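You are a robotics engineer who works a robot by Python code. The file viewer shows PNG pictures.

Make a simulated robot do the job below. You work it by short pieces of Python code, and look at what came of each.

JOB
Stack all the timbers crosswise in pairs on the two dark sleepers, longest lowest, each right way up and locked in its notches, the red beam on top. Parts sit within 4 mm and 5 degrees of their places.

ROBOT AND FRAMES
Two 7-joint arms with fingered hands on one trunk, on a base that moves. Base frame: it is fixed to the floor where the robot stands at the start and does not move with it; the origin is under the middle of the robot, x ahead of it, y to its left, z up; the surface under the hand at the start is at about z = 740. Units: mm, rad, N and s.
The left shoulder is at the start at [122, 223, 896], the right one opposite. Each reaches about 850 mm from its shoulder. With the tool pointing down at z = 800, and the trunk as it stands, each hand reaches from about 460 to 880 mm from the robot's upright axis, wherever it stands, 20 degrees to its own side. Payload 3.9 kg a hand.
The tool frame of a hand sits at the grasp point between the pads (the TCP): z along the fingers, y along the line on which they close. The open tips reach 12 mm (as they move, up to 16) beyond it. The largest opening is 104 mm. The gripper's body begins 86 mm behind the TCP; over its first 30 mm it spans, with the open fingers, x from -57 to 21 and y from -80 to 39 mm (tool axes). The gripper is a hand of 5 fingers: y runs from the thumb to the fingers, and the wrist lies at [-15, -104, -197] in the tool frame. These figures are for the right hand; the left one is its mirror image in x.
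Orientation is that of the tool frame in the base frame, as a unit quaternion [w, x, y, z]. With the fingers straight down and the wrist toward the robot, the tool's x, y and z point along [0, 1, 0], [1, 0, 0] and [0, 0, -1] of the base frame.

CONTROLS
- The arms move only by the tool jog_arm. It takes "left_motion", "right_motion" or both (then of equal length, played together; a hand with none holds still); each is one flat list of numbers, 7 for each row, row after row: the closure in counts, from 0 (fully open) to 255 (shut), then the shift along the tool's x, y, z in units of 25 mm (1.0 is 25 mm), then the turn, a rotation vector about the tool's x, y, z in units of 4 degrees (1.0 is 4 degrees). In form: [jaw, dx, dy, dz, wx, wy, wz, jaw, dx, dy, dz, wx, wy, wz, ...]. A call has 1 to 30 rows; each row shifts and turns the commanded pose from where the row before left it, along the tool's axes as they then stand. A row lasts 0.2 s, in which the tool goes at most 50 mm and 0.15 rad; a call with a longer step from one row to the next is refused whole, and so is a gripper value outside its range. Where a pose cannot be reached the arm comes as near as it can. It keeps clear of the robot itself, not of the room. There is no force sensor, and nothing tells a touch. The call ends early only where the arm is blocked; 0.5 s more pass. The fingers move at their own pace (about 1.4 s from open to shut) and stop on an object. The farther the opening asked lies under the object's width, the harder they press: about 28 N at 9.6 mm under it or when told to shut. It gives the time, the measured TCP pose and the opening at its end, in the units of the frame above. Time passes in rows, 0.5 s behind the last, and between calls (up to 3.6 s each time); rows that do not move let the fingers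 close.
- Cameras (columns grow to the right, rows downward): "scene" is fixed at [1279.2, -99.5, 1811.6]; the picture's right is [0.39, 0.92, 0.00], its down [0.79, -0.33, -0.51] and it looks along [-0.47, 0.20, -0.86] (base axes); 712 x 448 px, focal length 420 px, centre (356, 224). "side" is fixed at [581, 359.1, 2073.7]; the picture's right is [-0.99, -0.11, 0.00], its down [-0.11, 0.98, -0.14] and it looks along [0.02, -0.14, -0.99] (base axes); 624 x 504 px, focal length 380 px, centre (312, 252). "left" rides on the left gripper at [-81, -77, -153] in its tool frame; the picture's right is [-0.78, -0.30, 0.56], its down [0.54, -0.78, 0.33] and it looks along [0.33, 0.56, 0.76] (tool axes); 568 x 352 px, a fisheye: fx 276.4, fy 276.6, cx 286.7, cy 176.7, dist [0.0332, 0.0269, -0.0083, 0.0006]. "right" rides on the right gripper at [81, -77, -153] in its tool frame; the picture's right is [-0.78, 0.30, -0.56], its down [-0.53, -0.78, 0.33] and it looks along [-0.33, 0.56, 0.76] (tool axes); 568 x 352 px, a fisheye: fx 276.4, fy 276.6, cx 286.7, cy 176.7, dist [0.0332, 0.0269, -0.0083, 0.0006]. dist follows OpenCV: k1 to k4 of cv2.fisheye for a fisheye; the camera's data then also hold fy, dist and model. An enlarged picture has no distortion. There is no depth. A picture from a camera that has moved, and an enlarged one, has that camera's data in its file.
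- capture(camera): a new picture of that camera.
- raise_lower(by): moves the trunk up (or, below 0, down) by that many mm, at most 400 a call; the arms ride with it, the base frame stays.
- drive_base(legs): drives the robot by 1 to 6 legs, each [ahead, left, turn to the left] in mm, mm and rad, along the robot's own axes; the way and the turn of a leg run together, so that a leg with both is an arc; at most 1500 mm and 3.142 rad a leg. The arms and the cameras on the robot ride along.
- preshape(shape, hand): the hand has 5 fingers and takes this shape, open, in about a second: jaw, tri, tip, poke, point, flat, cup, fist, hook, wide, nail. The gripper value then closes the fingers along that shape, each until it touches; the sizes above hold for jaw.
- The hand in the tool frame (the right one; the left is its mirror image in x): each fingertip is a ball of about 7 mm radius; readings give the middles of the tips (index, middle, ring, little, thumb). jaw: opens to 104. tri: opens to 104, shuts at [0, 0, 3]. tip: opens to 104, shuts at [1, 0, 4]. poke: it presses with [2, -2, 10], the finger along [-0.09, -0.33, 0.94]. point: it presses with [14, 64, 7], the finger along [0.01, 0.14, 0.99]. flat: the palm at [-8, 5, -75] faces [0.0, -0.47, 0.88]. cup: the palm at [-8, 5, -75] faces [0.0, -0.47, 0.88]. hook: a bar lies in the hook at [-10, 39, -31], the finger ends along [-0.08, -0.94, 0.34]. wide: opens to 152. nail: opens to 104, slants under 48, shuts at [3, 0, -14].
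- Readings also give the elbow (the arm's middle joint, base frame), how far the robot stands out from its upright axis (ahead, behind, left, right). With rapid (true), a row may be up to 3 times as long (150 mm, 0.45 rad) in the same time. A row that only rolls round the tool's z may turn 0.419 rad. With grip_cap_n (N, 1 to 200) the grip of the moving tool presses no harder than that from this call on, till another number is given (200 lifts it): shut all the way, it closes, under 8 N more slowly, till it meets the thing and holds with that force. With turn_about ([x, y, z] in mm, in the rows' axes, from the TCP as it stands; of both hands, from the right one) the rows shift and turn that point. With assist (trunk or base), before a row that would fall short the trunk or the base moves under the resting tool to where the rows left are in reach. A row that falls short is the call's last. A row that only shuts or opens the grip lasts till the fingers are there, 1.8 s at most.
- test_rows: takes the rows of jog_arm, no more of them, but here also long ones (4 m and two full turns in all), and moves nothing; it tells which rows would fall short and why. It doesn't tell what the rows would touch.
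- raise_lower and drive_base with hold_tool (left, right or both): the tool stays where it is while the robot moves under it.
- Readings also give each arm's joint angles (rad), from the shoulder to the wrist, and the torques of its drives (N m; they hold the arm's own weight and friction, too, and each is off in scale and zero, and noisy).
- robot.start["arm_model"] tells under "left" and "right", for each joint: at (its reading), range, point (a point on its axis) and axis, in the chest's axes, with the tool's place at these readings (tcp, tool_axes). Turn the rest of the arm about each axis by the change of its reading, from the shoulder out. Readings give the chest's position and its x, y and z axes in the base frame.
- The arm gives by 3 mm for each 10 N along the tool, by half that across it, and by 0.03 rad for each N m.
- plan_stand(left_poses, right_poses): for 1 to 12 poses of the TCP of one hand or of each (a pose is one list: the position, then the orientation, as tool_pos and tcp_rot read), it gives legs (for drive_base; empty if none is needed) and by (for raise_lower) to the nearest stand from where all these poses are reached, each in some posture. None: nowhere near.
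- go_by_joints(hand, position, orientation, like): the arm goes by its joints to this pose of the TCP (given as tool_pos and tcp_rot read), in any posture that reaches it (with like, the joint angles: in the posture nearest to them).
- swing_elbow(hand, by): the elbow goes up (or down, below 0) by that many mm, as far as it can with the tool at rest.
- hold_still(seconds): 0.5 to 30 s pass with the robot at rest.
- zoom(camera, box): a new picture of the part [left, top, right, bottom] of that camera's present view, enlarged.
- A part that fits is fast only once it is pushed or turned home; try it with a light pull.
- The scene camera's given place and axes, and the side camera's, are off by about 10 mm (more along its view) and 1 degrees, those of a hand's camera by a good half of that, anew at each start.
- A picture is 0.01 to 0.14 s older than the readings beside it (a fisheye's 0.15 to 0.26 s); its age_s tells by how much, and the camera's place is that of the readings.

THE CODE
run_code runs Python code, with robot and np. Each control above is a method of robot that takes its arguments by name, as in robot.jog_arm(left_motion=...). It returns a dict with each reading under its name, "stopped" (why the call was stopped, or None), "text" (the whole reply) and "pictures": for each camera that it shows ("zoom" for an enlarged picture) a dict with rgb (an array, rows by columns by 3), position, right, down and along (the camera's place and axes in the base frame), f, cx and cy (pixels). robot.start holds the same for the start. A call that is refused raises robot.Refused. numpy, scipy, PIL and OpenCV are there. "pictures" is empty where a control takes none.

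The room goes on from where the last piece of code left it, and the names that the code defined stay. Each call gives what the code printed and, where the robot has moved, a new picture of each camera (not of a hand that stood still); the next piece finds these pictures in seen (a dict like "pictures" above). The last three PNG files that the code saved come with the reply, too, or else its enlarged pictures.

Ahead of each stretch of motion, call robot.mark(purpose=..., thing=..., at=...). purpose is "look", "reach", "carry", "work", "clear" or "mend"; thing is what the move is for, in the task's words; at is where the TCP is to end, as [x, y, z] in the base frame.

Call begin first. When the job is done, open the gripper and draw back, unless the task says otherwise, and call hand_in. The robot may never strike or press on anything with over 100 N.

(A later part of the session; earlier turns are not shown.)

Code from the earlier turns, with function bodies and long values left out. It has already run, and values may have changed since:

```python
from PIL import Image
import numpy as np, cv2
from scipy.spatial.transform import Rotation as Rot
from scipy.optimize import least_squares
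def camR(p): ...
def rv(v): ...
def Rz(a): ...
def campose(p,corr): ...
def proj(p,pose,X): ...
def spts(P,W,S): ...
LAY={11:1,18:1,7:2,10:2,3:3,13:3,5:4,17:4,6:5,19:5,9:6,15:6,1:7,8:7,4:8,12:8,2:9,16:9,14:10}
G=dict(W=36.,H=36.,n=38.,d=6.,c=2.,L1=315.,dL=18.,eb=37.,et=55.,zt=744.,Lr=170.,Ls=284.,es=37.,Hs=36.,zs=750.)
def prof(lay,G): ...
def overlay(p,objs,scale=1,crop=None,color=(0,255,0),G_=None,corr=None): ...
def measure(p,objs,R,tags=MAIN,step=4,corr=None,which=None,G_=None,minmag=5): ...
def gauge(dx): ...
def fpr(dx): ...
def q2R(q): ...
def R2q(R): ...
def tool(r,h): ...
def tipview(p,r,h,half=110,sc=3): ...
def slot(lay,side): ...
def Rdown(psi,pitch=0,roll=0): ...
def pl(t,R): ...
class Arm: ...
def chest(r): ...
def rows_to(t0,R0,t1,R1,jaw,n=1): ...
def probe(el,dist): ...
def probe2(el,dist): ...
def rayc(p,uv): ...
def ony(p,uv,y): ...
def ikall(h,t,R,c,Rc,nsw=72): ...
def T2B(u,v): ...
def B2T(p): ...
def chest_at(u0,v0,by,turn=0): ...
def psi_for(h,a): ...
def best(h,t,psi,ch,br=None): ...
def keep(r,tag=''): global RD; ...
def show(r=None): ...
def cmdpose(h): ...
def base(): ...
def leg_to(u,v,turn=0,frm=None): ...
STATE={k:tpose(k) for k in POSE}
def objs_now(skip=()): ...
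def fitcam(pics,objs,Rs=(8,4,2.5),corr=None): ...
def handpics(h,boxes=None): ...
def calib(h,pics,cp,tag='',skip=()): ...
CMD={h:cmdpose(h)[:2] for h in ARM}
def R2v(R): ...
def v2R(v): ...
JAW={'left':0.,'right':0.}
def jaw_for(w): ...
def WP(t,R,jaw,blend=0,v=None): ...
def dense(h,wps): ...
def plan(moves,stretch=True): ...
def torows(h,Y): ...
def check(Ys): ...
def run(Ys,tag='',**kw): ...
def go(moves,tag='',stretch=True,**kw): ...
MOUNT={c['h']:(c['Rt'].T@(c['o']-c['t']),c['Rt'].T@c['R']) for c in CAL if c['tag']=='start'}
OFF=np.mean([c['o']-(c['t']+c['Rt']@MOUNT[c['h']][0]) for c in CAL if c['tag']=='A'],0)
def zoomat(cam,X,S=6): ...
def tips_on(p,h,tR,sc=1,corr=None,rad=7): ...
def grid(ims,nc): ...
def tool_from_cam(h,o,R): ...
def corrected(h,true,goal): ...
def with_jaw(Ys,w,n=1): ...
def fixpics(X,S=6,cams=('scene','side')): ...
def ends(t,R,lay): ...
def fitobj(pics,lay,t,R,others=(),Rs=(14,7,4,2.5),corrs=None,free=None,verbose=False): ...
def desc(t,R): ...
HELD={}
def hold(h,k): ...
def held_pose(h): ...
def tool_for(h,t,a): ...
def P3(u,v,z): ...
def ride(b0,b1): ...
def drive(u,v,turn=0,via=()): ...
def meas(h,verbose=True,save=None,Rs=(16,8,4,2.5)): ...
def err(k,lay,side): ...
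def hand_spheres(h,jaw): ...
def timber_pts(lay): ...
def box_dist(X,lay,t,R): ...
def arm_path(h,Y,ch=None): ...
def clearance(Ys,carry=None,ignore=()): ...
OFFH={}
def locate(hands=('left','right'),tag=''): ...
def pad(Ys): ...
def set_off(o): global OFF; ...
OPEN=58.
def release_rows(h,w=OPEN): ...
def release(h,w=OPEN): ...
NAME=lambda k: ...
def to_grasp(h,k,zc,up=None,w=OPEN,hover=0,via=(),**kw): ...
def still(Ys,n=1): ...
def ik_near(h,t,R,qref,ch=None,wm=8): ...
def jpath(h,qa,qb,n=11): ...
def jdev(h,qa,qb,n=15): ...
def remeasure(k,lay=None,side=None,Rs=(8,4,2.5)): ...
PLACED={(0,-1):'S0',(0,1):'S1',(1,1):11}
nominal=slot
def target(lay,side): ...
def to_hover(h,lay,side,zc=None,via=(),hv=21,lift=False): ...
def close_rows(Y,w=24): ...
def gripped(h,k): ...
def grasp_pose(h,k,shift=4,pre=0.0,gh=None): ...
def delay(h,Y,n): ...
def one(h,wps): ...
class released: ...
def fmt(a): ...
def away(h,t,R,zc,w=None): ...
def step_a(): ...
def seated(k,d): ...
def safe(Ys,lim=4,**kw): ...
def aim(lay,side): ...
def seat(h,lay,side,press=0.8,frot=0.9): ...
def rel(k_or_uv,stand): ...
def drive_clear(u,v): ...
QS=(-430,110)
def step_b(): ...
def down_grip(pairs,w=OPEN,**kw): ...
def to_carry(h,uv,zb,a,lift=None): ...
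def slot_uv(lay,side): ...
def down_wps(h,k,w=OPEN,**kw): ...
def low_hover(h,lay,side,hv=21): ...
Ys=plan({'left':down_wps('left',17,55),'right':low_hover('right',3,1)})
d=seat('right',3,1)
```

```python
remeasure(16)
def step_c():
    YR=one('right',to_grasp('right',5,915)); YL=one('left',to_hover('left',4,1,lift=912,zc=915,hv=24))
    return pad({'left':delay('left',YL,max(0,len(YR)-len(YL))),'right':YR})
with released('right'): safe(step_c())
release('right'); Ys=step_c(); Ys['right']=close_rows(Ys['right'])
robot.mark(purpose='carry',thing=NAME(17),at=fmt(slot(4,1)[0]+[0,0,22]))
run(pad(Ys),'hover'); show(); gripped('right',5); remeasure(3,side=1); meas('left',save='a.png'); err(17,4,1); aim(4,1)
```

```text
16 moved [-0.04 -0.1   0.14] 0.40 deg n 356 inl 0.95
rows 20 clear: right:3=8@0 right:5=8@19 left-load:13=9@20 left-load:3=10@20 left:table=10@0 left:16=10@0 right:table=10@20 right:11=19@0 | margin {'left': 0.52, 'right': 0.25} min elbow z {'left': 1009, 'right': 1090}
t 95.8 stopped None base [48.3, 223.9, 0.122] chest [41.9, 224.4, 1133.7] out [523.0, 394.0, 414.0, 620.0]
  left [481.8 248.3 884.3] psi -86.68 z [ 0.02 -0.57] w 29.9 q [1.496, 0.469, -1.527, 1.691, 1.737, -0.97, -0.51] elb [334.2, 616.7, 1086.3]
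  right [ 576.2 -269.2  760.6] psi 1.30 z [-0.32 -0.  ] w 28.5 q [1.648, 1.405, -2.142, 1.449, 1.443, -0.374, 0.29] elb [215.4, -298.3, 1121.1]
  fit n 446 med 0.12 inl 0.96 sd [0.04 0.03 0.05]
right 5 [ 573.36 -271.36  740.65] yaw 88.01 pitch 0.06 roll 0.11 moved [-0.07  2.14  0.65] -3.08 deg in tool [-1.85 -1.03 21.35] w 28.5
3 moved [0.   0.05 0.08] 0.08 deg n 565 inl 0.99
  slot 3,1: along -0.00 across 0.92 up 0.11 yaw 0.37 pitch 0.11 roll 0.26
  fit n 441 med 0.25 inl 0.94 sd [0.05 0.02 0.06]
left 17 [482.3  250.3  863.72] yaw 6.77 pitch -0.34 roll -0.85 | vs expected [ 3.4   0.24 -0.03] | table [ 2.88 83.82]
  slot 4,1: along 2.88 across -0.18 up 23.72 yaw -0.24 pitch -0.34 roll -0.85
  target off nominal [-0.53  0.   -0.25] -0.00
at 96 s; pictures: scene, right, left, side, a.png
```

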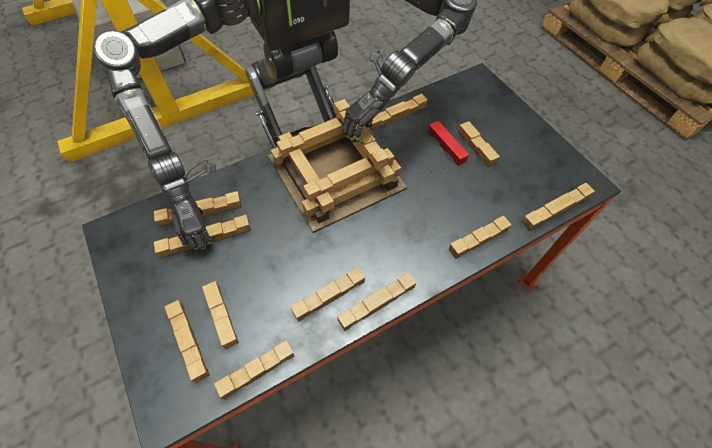

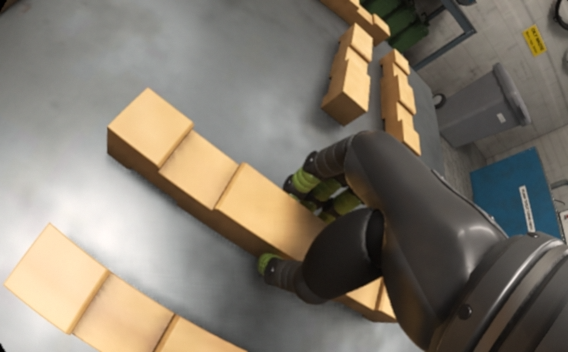

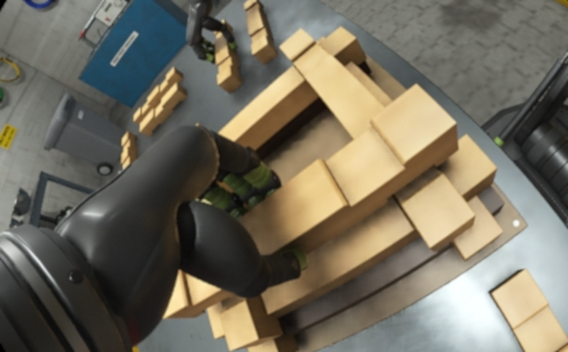

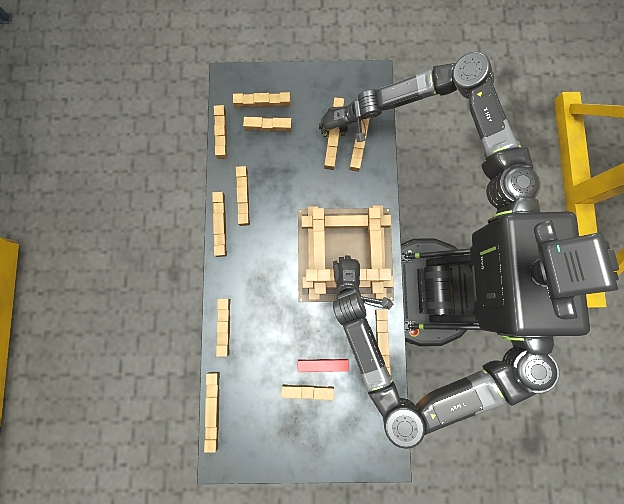

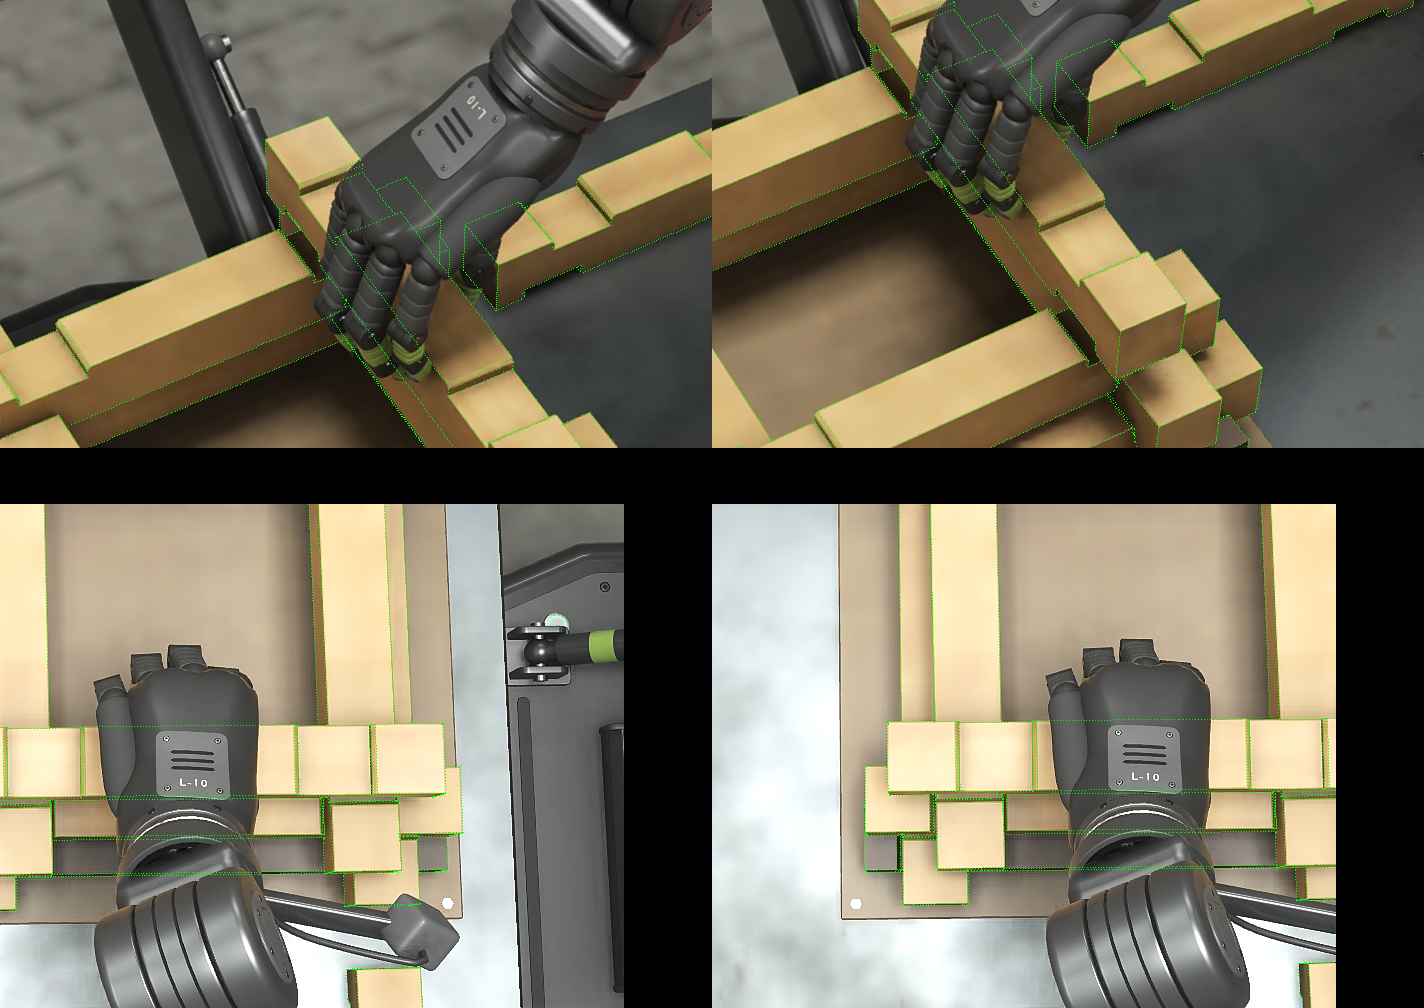

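```python
d=seat('left',4,1); assert seated(17,d)
S5=(-245,202)
def step_d():
    YL=one('left',away('left',P3(*rel(19,S5),935),grasp_pose('left',19)[1],935)); YR=one('right',to_hover('right',4,-1,lift=915,zc=918,hv=24))
    return still(pad({'left':YL,'right':YR}))
with released('left'): safe(step_d())
release('left')
robot.mark(purpose='carry',thing=NAME(5),at=fmt(slot(4,-1)[0]+[0,0,22]))
run(step_d(),'hover'); show(); remeasure(17,side=1); meas('right',save='a.png'); err(5,4,-1); aim(4,-1)
```

```text
rows 4
  fit n 495 med 0.20 inl 0.87 sd [0.05 0.02 0.05]
left 17 [477.51 250.03 839.89] yaw 7.00 pitch -0.06 roll 0.10 | vs expected [-1.38 -0.03  0.94] | table [-1.9  84.14]
  slot 4,1: along -1.90 across 0.14 up -0.11 yaw -0.02 pitch -0.06 roll 0.10
rows 24 clear: left:17=5@0 right-load:13=9@23 right-load:3=10@23 right:table=10@0 left:10=17@0 | margin {'left': 0.71, 'right': 0.14} min elbow z {'left': 1076, 'right': 1052}
t 104.5 stopped None base [48.3, 223.9, 0.122] chest [41.9, 225.9, 1134.9] out [765.0, 393.0, 477.0, 563.0]
  left [701.8 622.8 934.5] psi 7.22 z [ 0.1  -0.24] w 57.8 q [1.665, 0.682, -1.613, 1.033, 1.344, -0.951, 0.442] elb [292.4, 675.1, 1139.2]
  right [500.2  85.5 884.1] psi 99.76 z [-0.03  0.34] w 27.2 q [1.73, 1.007, -1.841, 1.777, 2.154, -0.988, -1.089] elb [331.1, -233.6, 1143.3]
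17 moved [-0.02  0.02  0.05] 0.11 deg n 796 inl 0.95
  slot 4,1: along -1.93 across 0.16 up -0.05 yaw -0.03 pitch -0.07 roll -0.01
  fit n 550 med 0.13 inl 0.86 sd [0.07 0.02 0.05]
right 5 [503.01  85.33 864.56] yaw -173.42 pitch -1.45 roll -0.26 | vs expected [3.08 1.94 0.81] | table [  3.29 -82.44]
  slot 4,-1: along 3.29 across 1.56 up 24.56 yaw -0.43 pitch 1.45 roll 0.26
  target off nominal [ 0.    0.01 -0.25] -0.00
at 105 s; pictures: scene, right, left, side, a.png
```

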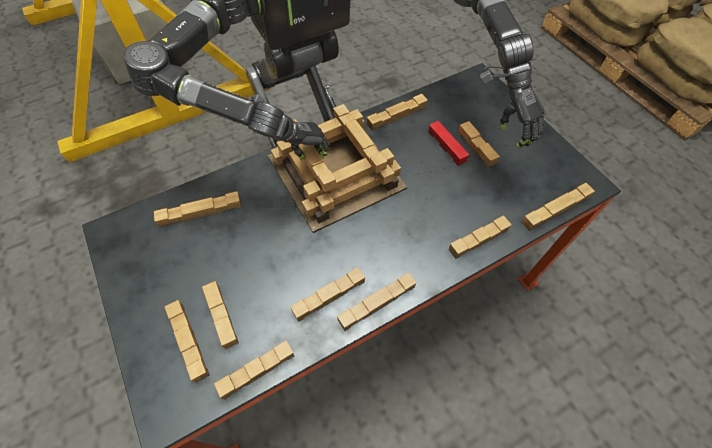

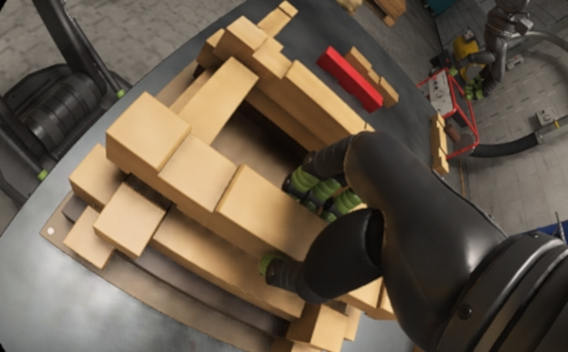

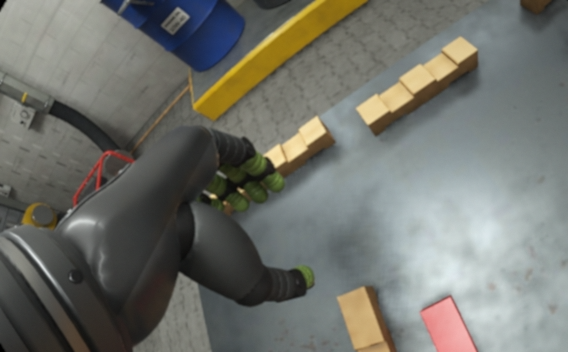

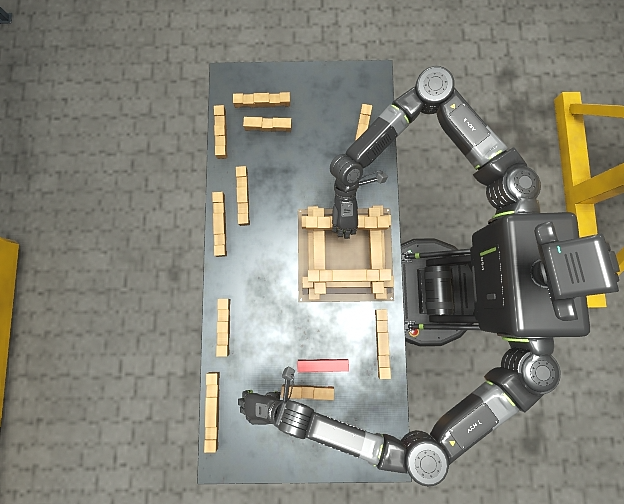

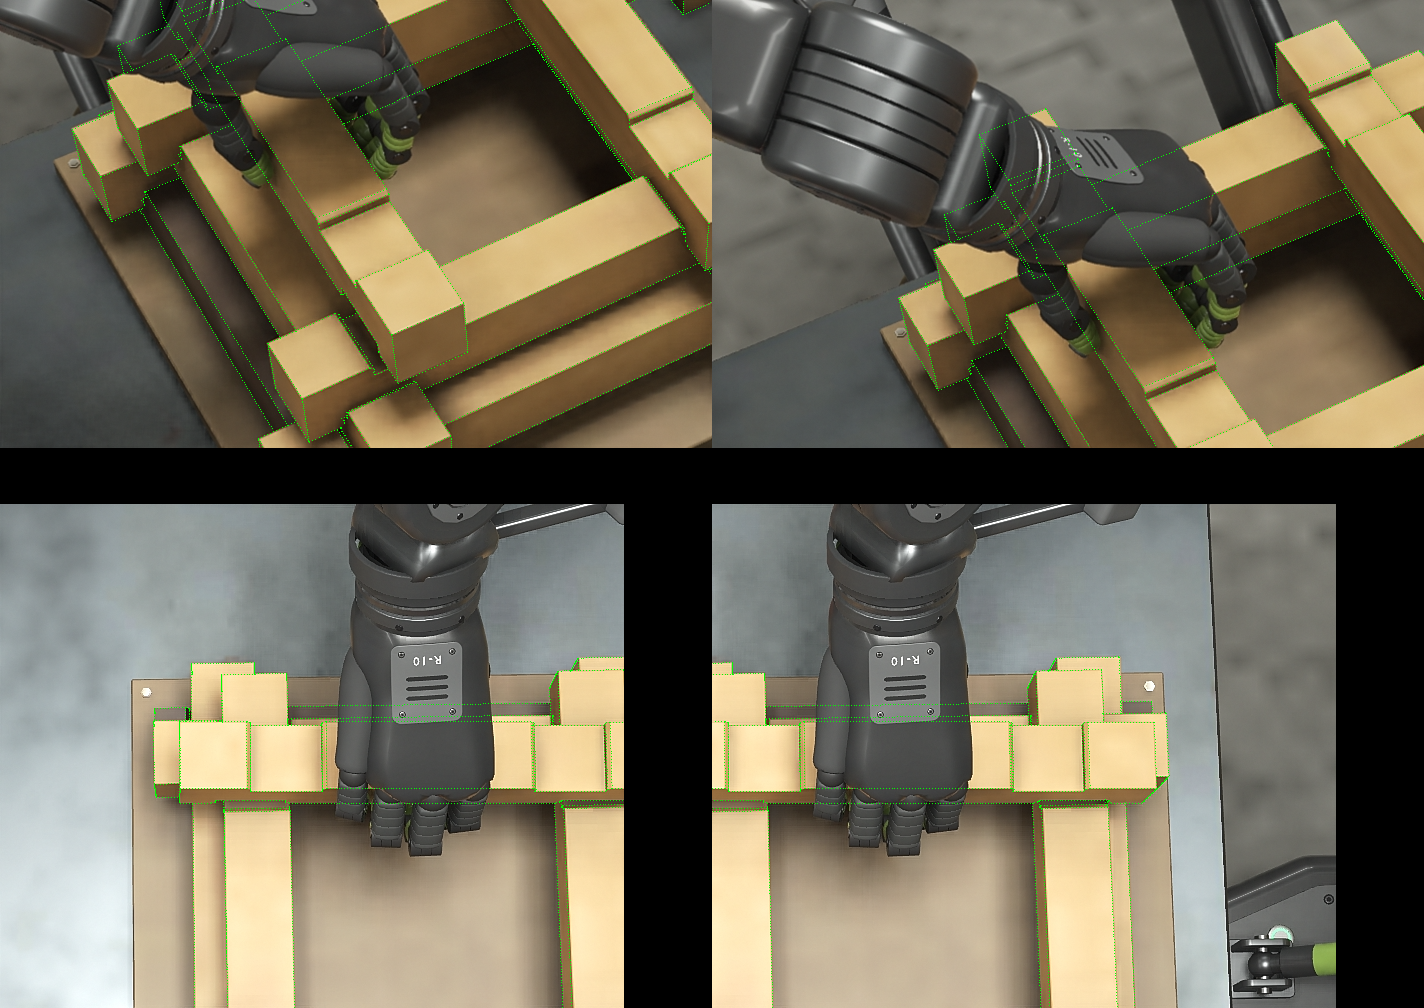

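```python
def fitcam2(pics,objs,which,corr,Rs=(14,7,4,2.5)):
    c=corr.copy()
    for R in Rs:
        D=[]
        for p in pics:
            for m in measure(p,objs,R,corr=c,which=which):
                l,t,Rm=objs[m['n']]; X,_=spts(prof(l,G)[0],G['W'],m['S']); D.append((p,X@Rm.T+t,m['q'],m['nn']))
        f=lambda x: np.concatenate([((proj(p,campose(p,x),X)-q)*nn).sum(1) for p,X,q,nn in D]+[(x[:3]-corr[:3])/10,(x[3:]-corr[3:])*10])
        s=least_squares(f,c,x_scale=[1,1,1,.002,.002,.002],loss='cauchy',f_scale=max(.4,R/6)); c=s.x
    return c,len(s.fun),np.median(np.abs(s.fun)),(np.abs(s.fun)<1).mean()
def cam_guess(h,p):
    p['R0']=camR(p); t,R=CMD[h]; o,Rm=t+OFF+R@MOUNT[h][0],R@MOUNT[h][1]
    if h in HELD and 'inhand' in globals() and inhand.get(h,(None,))[0]==HELD[h][0]:
        to,Ro=STATE[HELD[h][0]]; _,oc,Rc=inhand[h]; o,Rm=to+Ro@oc,Ro@Rc
    return np.r_[p['R0'].T@(o-p['position']),Rot.from_matrix(p['R0'].T@Rm).as_rotvec()]
inhand={}
def meas2(h,save=None):
    k=HELD[h][0]; pics,info=meas(h); t,R=STATE[k]; oth=objs_now([v[0] for v in HELD.values()]); hp=handpics(h,([50,50,230,230],[40,170,230,345],[160,110,300,250]))
    c,n,e,inl=fitcam2(hp,[(LAY[k],t,R)]+oth,list(range(1,len(oth)+1)),cam_guess(h,hp[0])); o,Rm=campose(hp[0],c); tr=tool_from_cam(h,o,Rm)
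    print('  cam n %d med %.2f inl %.2f'%(n,e,inl),'true-cmd',tr[0]-CMD[h][0],np.degrees(Rot.from_matrix(tr[1]@CMD[h][1].T).as_rotvec()))
    t1,R1,info=fitobj(pics+hp,LAY[k],t,R,oth,Rs=(7,4,2.5),corrs=[None]*len(pics)+[c]*len(hp),verbose=True)
    print('  with hand cam',desc(t1,R1),'change',t1-t)
    if inl>0.7 and info['inl']>0.7: STATE[k]=(t1,R1); hold(h,k); inhand[h]=(k,R1.T@(o-t1),R1.T@Rm)
    if save: Image.fromarray(grid([overlay(p,[(LAY[k],t1,R1)]+oth) for p in pics[::len(pics)//2]]+[overlay(p,[(LAY[k],t1,R1)]+oth,corr=c) for p in hp[:2]],2)).save(save)
meas2('right','a.png'); err(5,4,-1);
```

```text
fit n 556 med 0.13 inl 0.86 sd [0.07 0.02 0.05]
right 5 [503.01  85.33 864.54] yaw -173.42 pitch -1.46 roll -0.26 | vs expected [-0.   -0.   -0.02] | table [  3.29 -82.45]
  cam n 444 med 0.34 inl 0.83 true-cmd [-2.08  0.43  0.38] [ 0.26  0.32 -0.24]
  fit n 749 med 0.37 inl 0.83 sd [0.04 0.02 0.05]
  with hand cam [502.82  85.43 863.89] yaw -173.31 pitch -1.86 roll -0.73 change [-0.19  0.1  -0.65]
  slot 4,-1: along 3.12 across 1.67 up 23.89 yaw -0.32 pitch 1.86 roll 0.73
at 105 s; pictures: a.png
```

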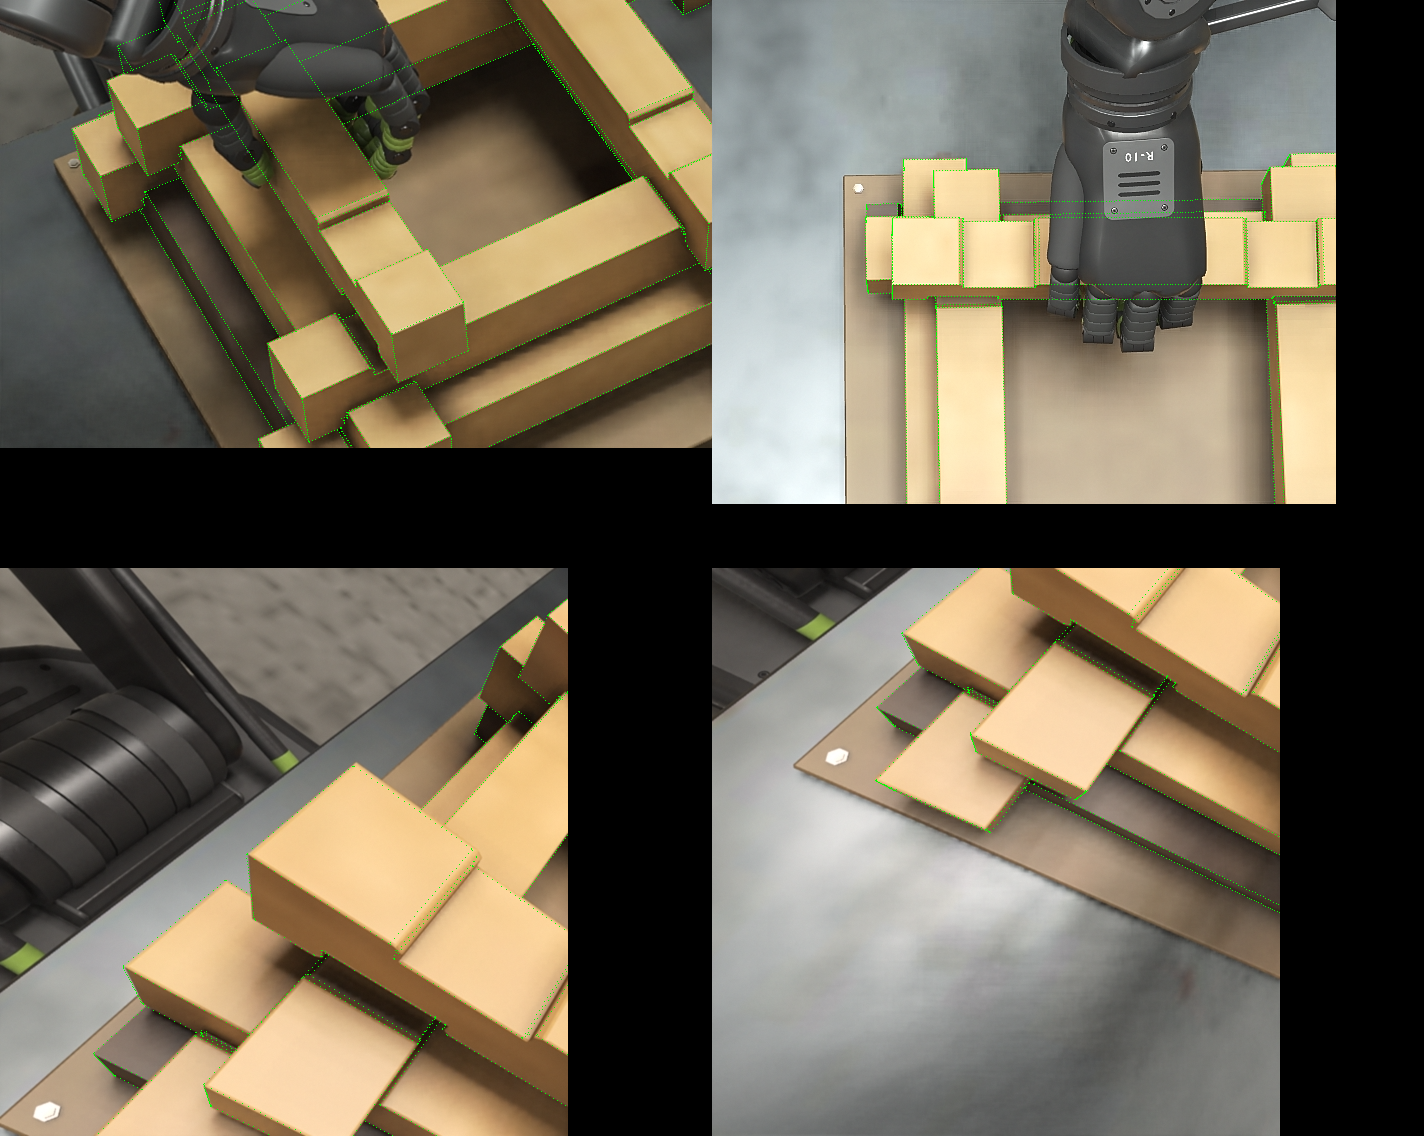

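```python
def target(lay,side,b=0.7):
    ts,a=nominal(lay,side); Rn=Rz(a); al=[];ac=[]
    for s in(-1,1):
        t,R=STATE[PLACED[(lay-1,s)]]; off=0 if lay==10 else 120-9*lay
        cands=[t+R@[e*off,0,22] for e in(-1,1)]; X=min(cands,key=lambda x:np.linalg.norm(x-ts)); d=Rn.T@(X-ts); al.append(d[0]); ac.append(d[1])
    o=np.argsort(al); al=np.array(al)[o]; ac=np.array(ac)[o]
    bias=lambda x:x-np.clip(x,-b,b)
    ac=bias(ac); return ts+Rn@[bias(al.mean()),ac.mean(),0]+[0,0,-0.2],a+(ac[1]-ac[0])/(al[1]-al[0])
def seat(h,lay,side,press=0.8,frot=0.9,fpos=0.88):
    k=HELD[h][0]; ts,a=target(lay,side); up=STATE[k][0][2]-ts[2]; ts=ts.copy(); ts[:2]=STATE[k][0][:2]+fpos*(ts[:2]-STATE[k][0][:2])
    t,R=tool_for(h,ts,a); j=JAW[h]; R=rv(frot*Rot.from_matrix(R@CMD[h][1].T).as_rotvec())@CMD[h][1]
    t=ts-OFF-R@HELD[h][1]
    go({h:[WP(t+[0,0,min(up,max(18,up-5))],R,j,2,v=8),WP(t+[0,0,-press],R,j,v=7)]},'seat')
    r=meas(h,Rs=(8,4,2.5)); d,dy=err(k,lay,side); PLACED[(lay,side)]=k; return d
d=seat('right',4,-1); assert seated(5,d)
with released('right'): safe({'right':one('right',to_grasp('right',6,935))})
release('right'); robot.mark(purpose='reach',thing=NAME(6),at=fmt(grasp_pose('right',6)[0]))
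run({'right':close_rows(one('right',to_grasp('right',6,935)))},'grip'); show(); gripped('right',6); remeasure(5,side=-1);
```

```text
rows 5
  fit n 558 med 0.22 inl 0.85 sd [0.06 0.02 0.06]
right 5 [501.13  83.68 843.08] yaw -173.38 pitch -1.53 roll -0.01 | vs expected [0.85 0.05 4.08] | table [  1.23 -83.86]
  slot 4,-1: along 1.23 across 0.14 up 3.08 yaw -0.39 pitch 1.53 roll 0.01
Traceback (most recent call last):
  File "code57", line 15, in <module>
    d=seat('right',4,-1); assert seated(5,d)
                                 ~~~~~~^^^^^
AssertionError
at 106 s; pictures: scene, right, side, 686_zoom.png, 687_zoom.png, 688_zoom.png
```

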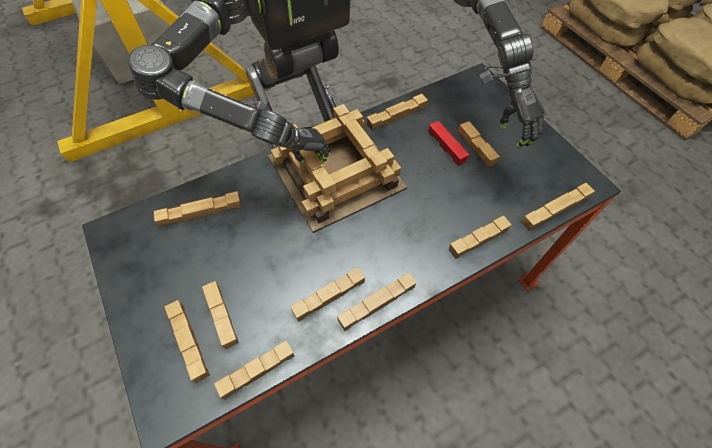

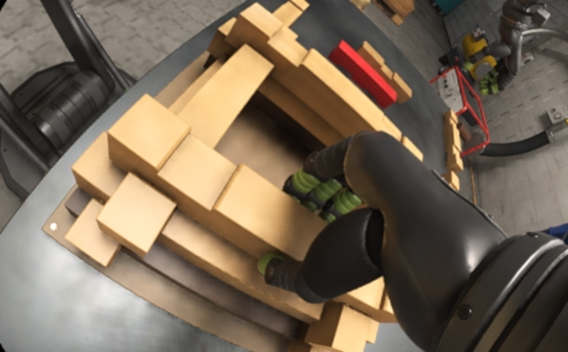

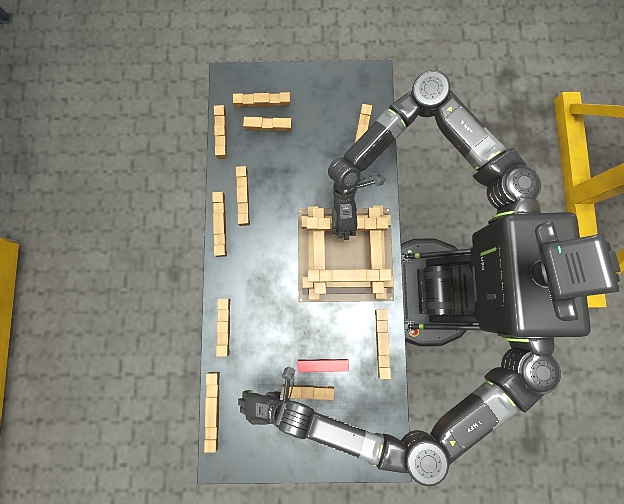

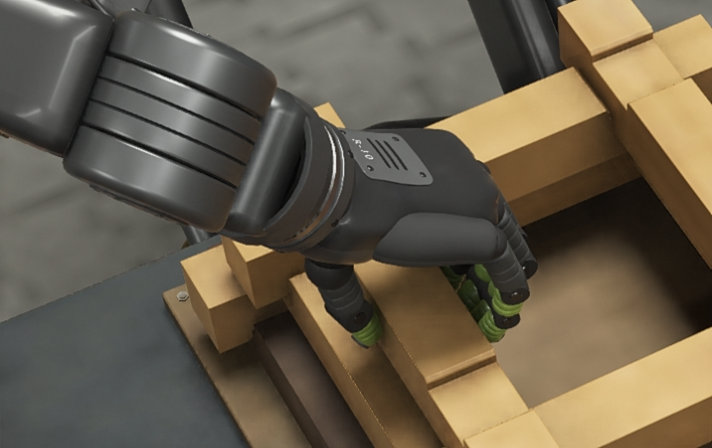

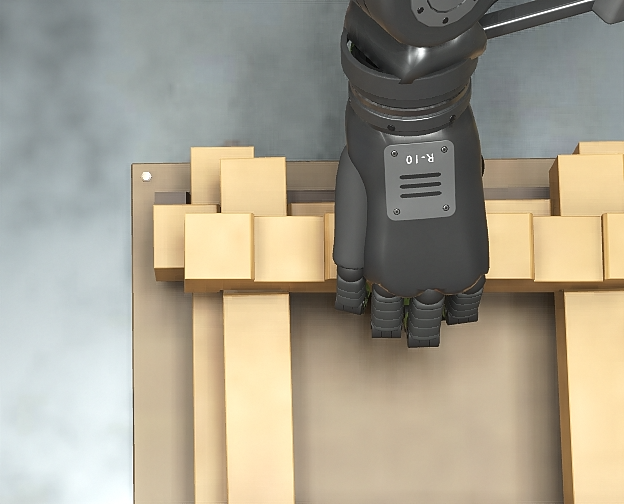

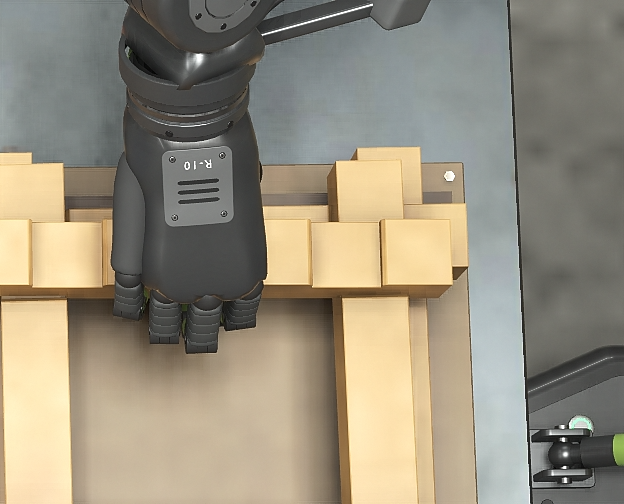

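```python
meas2('right'); err(5,4,-1)
def nudge(h,lay,side,along,across=0,down=0.5):
    a=slot(lay,side)[1]; t,R=CMD[h]; j=JAW[h]; t1=t+Rz(a)@[along,across,0]
    Y=np.array([np.r_[t1,R2v(R),j],np.r_[t1-[0,0,down],R2v(R),j]]); run({h:Y},'nudge')
    meas(h,Rs=(8,4,2.5)); return err(HELD[h][0],lay,side)[0]
robot.mark(purpose='work',thing=NAME(5),at=fmt(slot(4,-1)[0]+[0,0,22]))
d=nudge('right',4,-1,-1.6); print(seated(5,d))
```

```text
fit n 556 med 0.20 inl 0.85 sd [0.06 0.02 0.06]
right 5 [501.13  83.67 843.07] yaw -173.37 pitch -1.53 roll -0.00 | vs expected [-0.   -0.01 -0.01] | table [  1.22 -83.87]
  cam n 404 med 0.27 inl 0.80 true-cmd [-2.55  0.51  2.98] [ 0.06 -0.08  0.01]
  fit n 760 med 0.27 inl 0.88 sd [0.03 0.01 0.04]
  with hand cam [501.17  83.69 842.73] yaw -173.34 pitch -1.66 roll -0.14 change [ 0.04  0.03 -0.34]
  slot 4,-1: along 1.26 across 0.16 up 2.73 yaw -0.36 pitch 1.66 roll 0.14
  fit n 564 med 0.23 inl 0.82 sd [0.05 0.02 0.06]
right 5 [499.66  83.54 840.66] yaw -173.19 pitch -0.23 roll 0.20 | vs expected [ 0.08  0.04 -1.57] | table [ -0.26 -83.81]
  slot 4,-1: along -0.26 across 0.19 up 0.66 yaw -0.20 pitch 0.23 roll -0.20
True
at 107 s; pictures: scene, side, 699_zoom.png, 700_zoom.png, 701_zoom.png
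```

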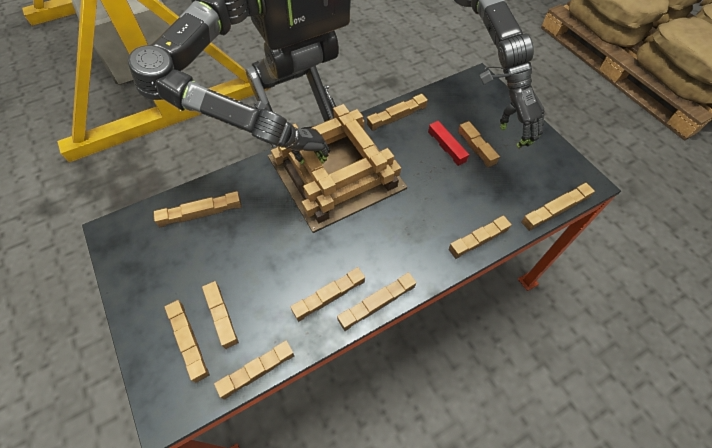

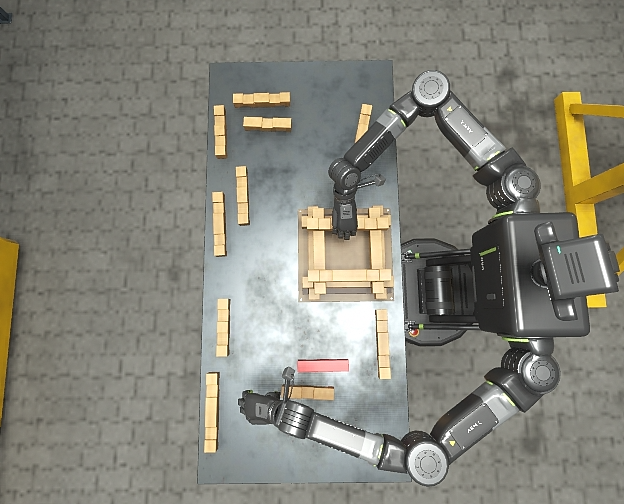

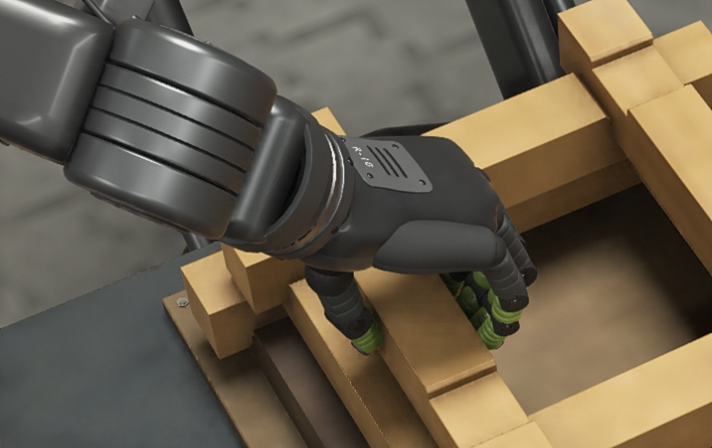

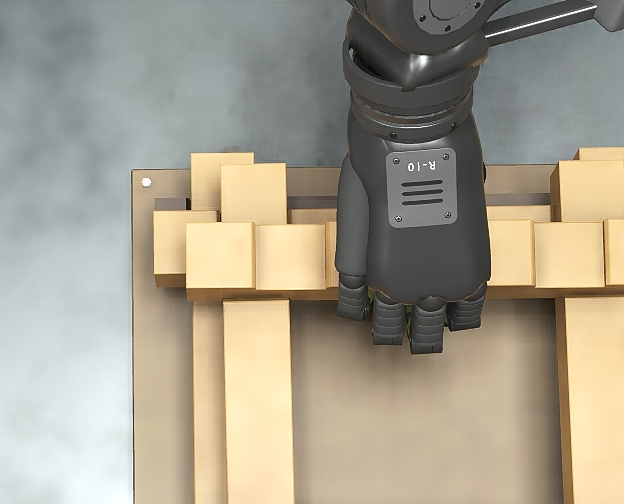

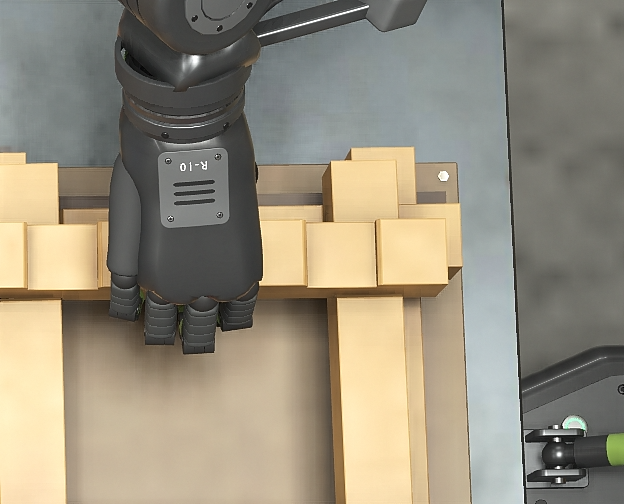

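```python
seat.__defaults__=(0.8,0.9,1.0)
with released('right'): safe({'right':one('right',to_grasp('right',6,935))})
release('right'); robot.mark(purpose='reach',thing=NAME(6),at=fmt(grasp_pose('right',6)[0]))
run({'right':close_rows(one('right',to_grasp('right',6,935)))},'grip'); show(); gripped('right',6); remeasure(5,side=-1);
```

```text
rows 24 clear: right:6=9@23 right:5=9@1 right:table=10@24 right:7=17@0 | margin {'right': -0.18} min elbow z {'right': 1055}
t 115.7 stopped None base [48.3, 223.9, 0.122] chest [39.6, 224.3, 1136.7] out [764.0, 393.0, 475.0, 612.0]
  left [701.6 621.1 935.5] psi 7.22 z [ 0.1  -0.24] w 57.8 q [1.663, 0.675, -1.623, 1.021, 1.353, -0.942, 0.436] elb [296.7, 672.7, 1137.8]
  right [ 481.5 -260.6  759.8] psi -5.27 z [-0.24  0.09] w 30.3 q [1.754, 1.689, -2.251, 1.805, 0.897, -0.468, 0.771] elb [122.9, -317.2, 1119.5]
  fit n 463 med 0.14 inl 0.96 sd [0.04 0.03 0.05]
right 6 [ 479.04 -265.37  739.98] yaw 81.46 pitch 0.00 roll 0.96 moved [ 3.38  0.9  -0.02] -3.35 deg in tool [-2.8   2.28 22.02] w 30.3
5 moved [-0.07 -0.39 -0.67] 0.36 deg n 835 inl 0.92
  slot 4,-1: along -0.37 across -0.18 up -0.01 yaw -0.12 pitch -0.06 roll 0.00
at 116 s; pictures: scene, right, side, 711_zoom.png, 712_zoom.png, 713_zoom.png
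```

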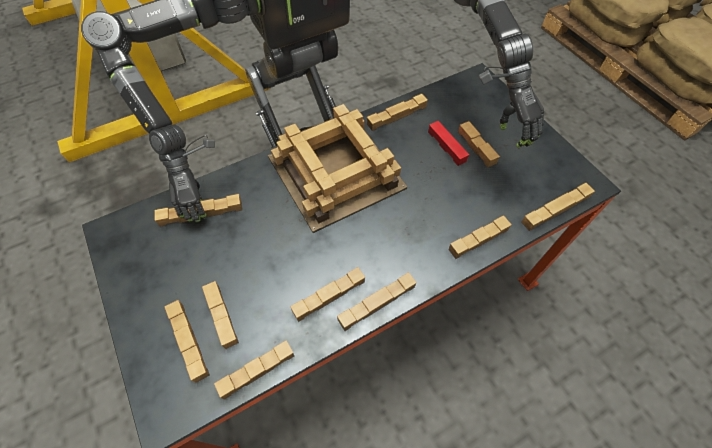

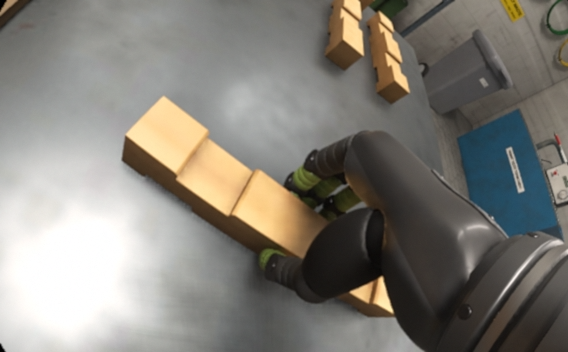

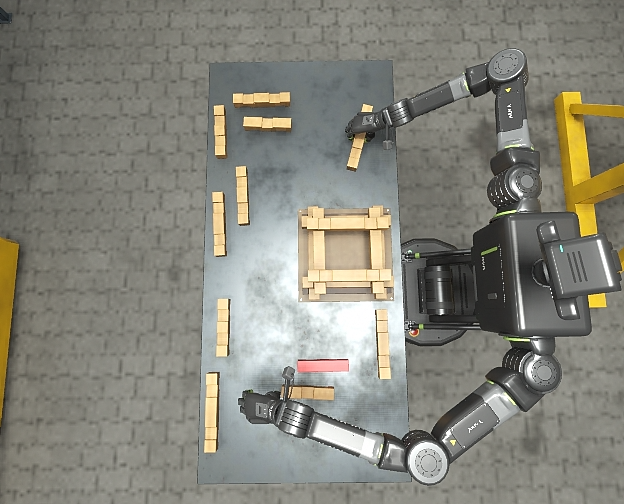

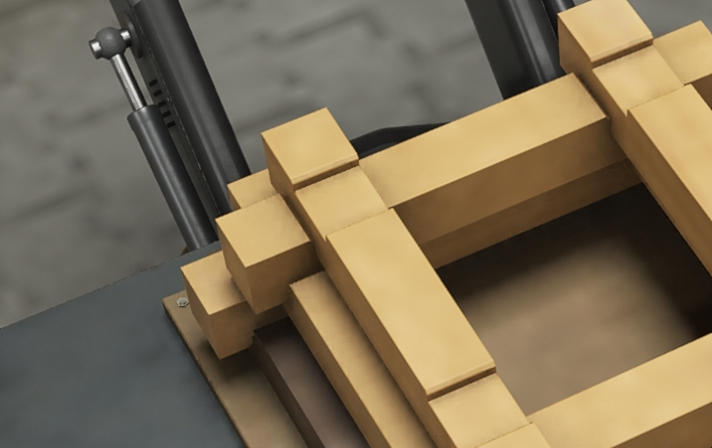

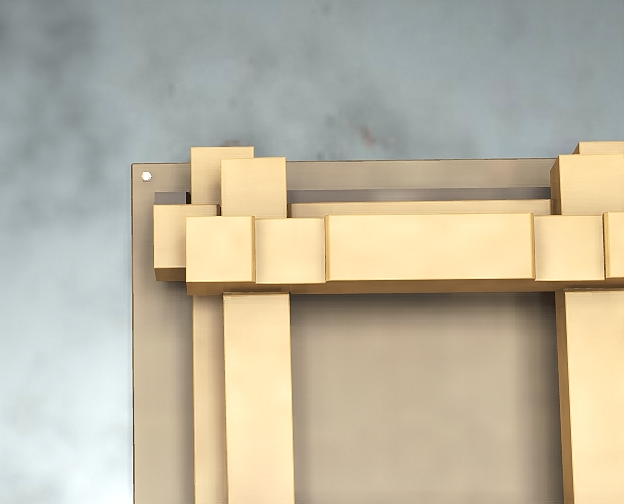

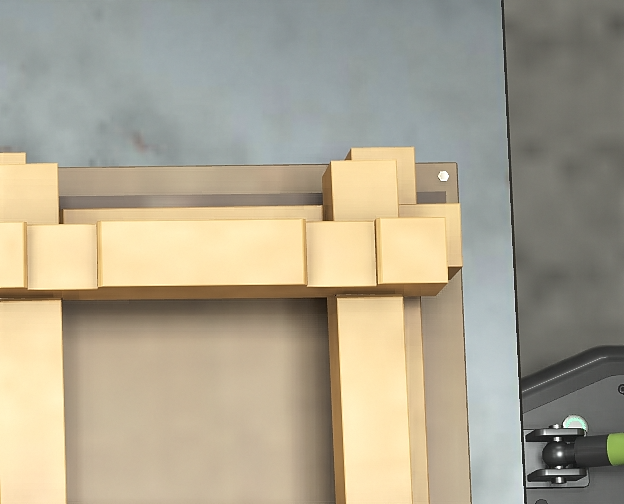

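```python
Ys=still({'right':one('right',to_hover('right',5,1,lift=935,zc=945,hv=24))}); safe(Ys)
robot.mark(purpose='carry',thing=NAME(6),at=fmt(slot(5,1)[0]+[0,0,22]))
run(Ys,'hover'); show(); meas2('right',save='a.png'); err(6,5,1); aim(5,1)
```

```text
rows 22 clear: right-load:5=10@21 right-load:17=10@21 right:table=10@0 | margin {'right': -0.46} min elbow z {'right': 1095}
t 121.3 stopped None base [48.3, 223.9, 0.122] chest [40.7, 226.4, 1134.4] out [765.0, 392.0, 478.0, 483.0]
  left [700.5 622.4 933.6] psi 7.22 z [ 0.1  -0.24] w 57.8 q [1.669, 0.682, -1.623, 1.031, 1.349, -0.946, 0.442] elb [293.8, 674.0, 1141.7]
  right [563.7 179.3 908.2] psi 10.71 z [1.03 0.34] w 31.1 q [1.696, 0.689, -1.73, 1.986, 0.901, -1.255, 1.379] elb [394.3, -152.2, 1144.2]
  fit n 534 med 0.16 inl 0.95 sd [0.04 0.02 0.05]
right 6 [562.83 173.7  887.85] yaw 98.91 pitch 0.30 roll -0.70 | vs expected [-0.69 -2.14  2.05] | table [73.45 -2.04]
  cam n 361 med 0.20 inl 0.88 true-cmd [-2.2  -1.01  1.37] [ 0.25 -0.17  0.02]
  fit n 722 med 0.28 inl 0.94 sd [0.02 0.02 0.03]
  with hand cam [563.32 173.65 888.15] yaw 98.88 pitch 0.31 roll -1.21 change [ 0.49 -0.05  0.3 ]
  slot 5,1: along -2.15 across 1.06 up 26.15 yaw 1.87 pitch 0.31 roll -1.21
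  target off nominal [-0.   0.6 -0.2] 0.41
at 121 s; pictures: scene, right, side, a.png
```

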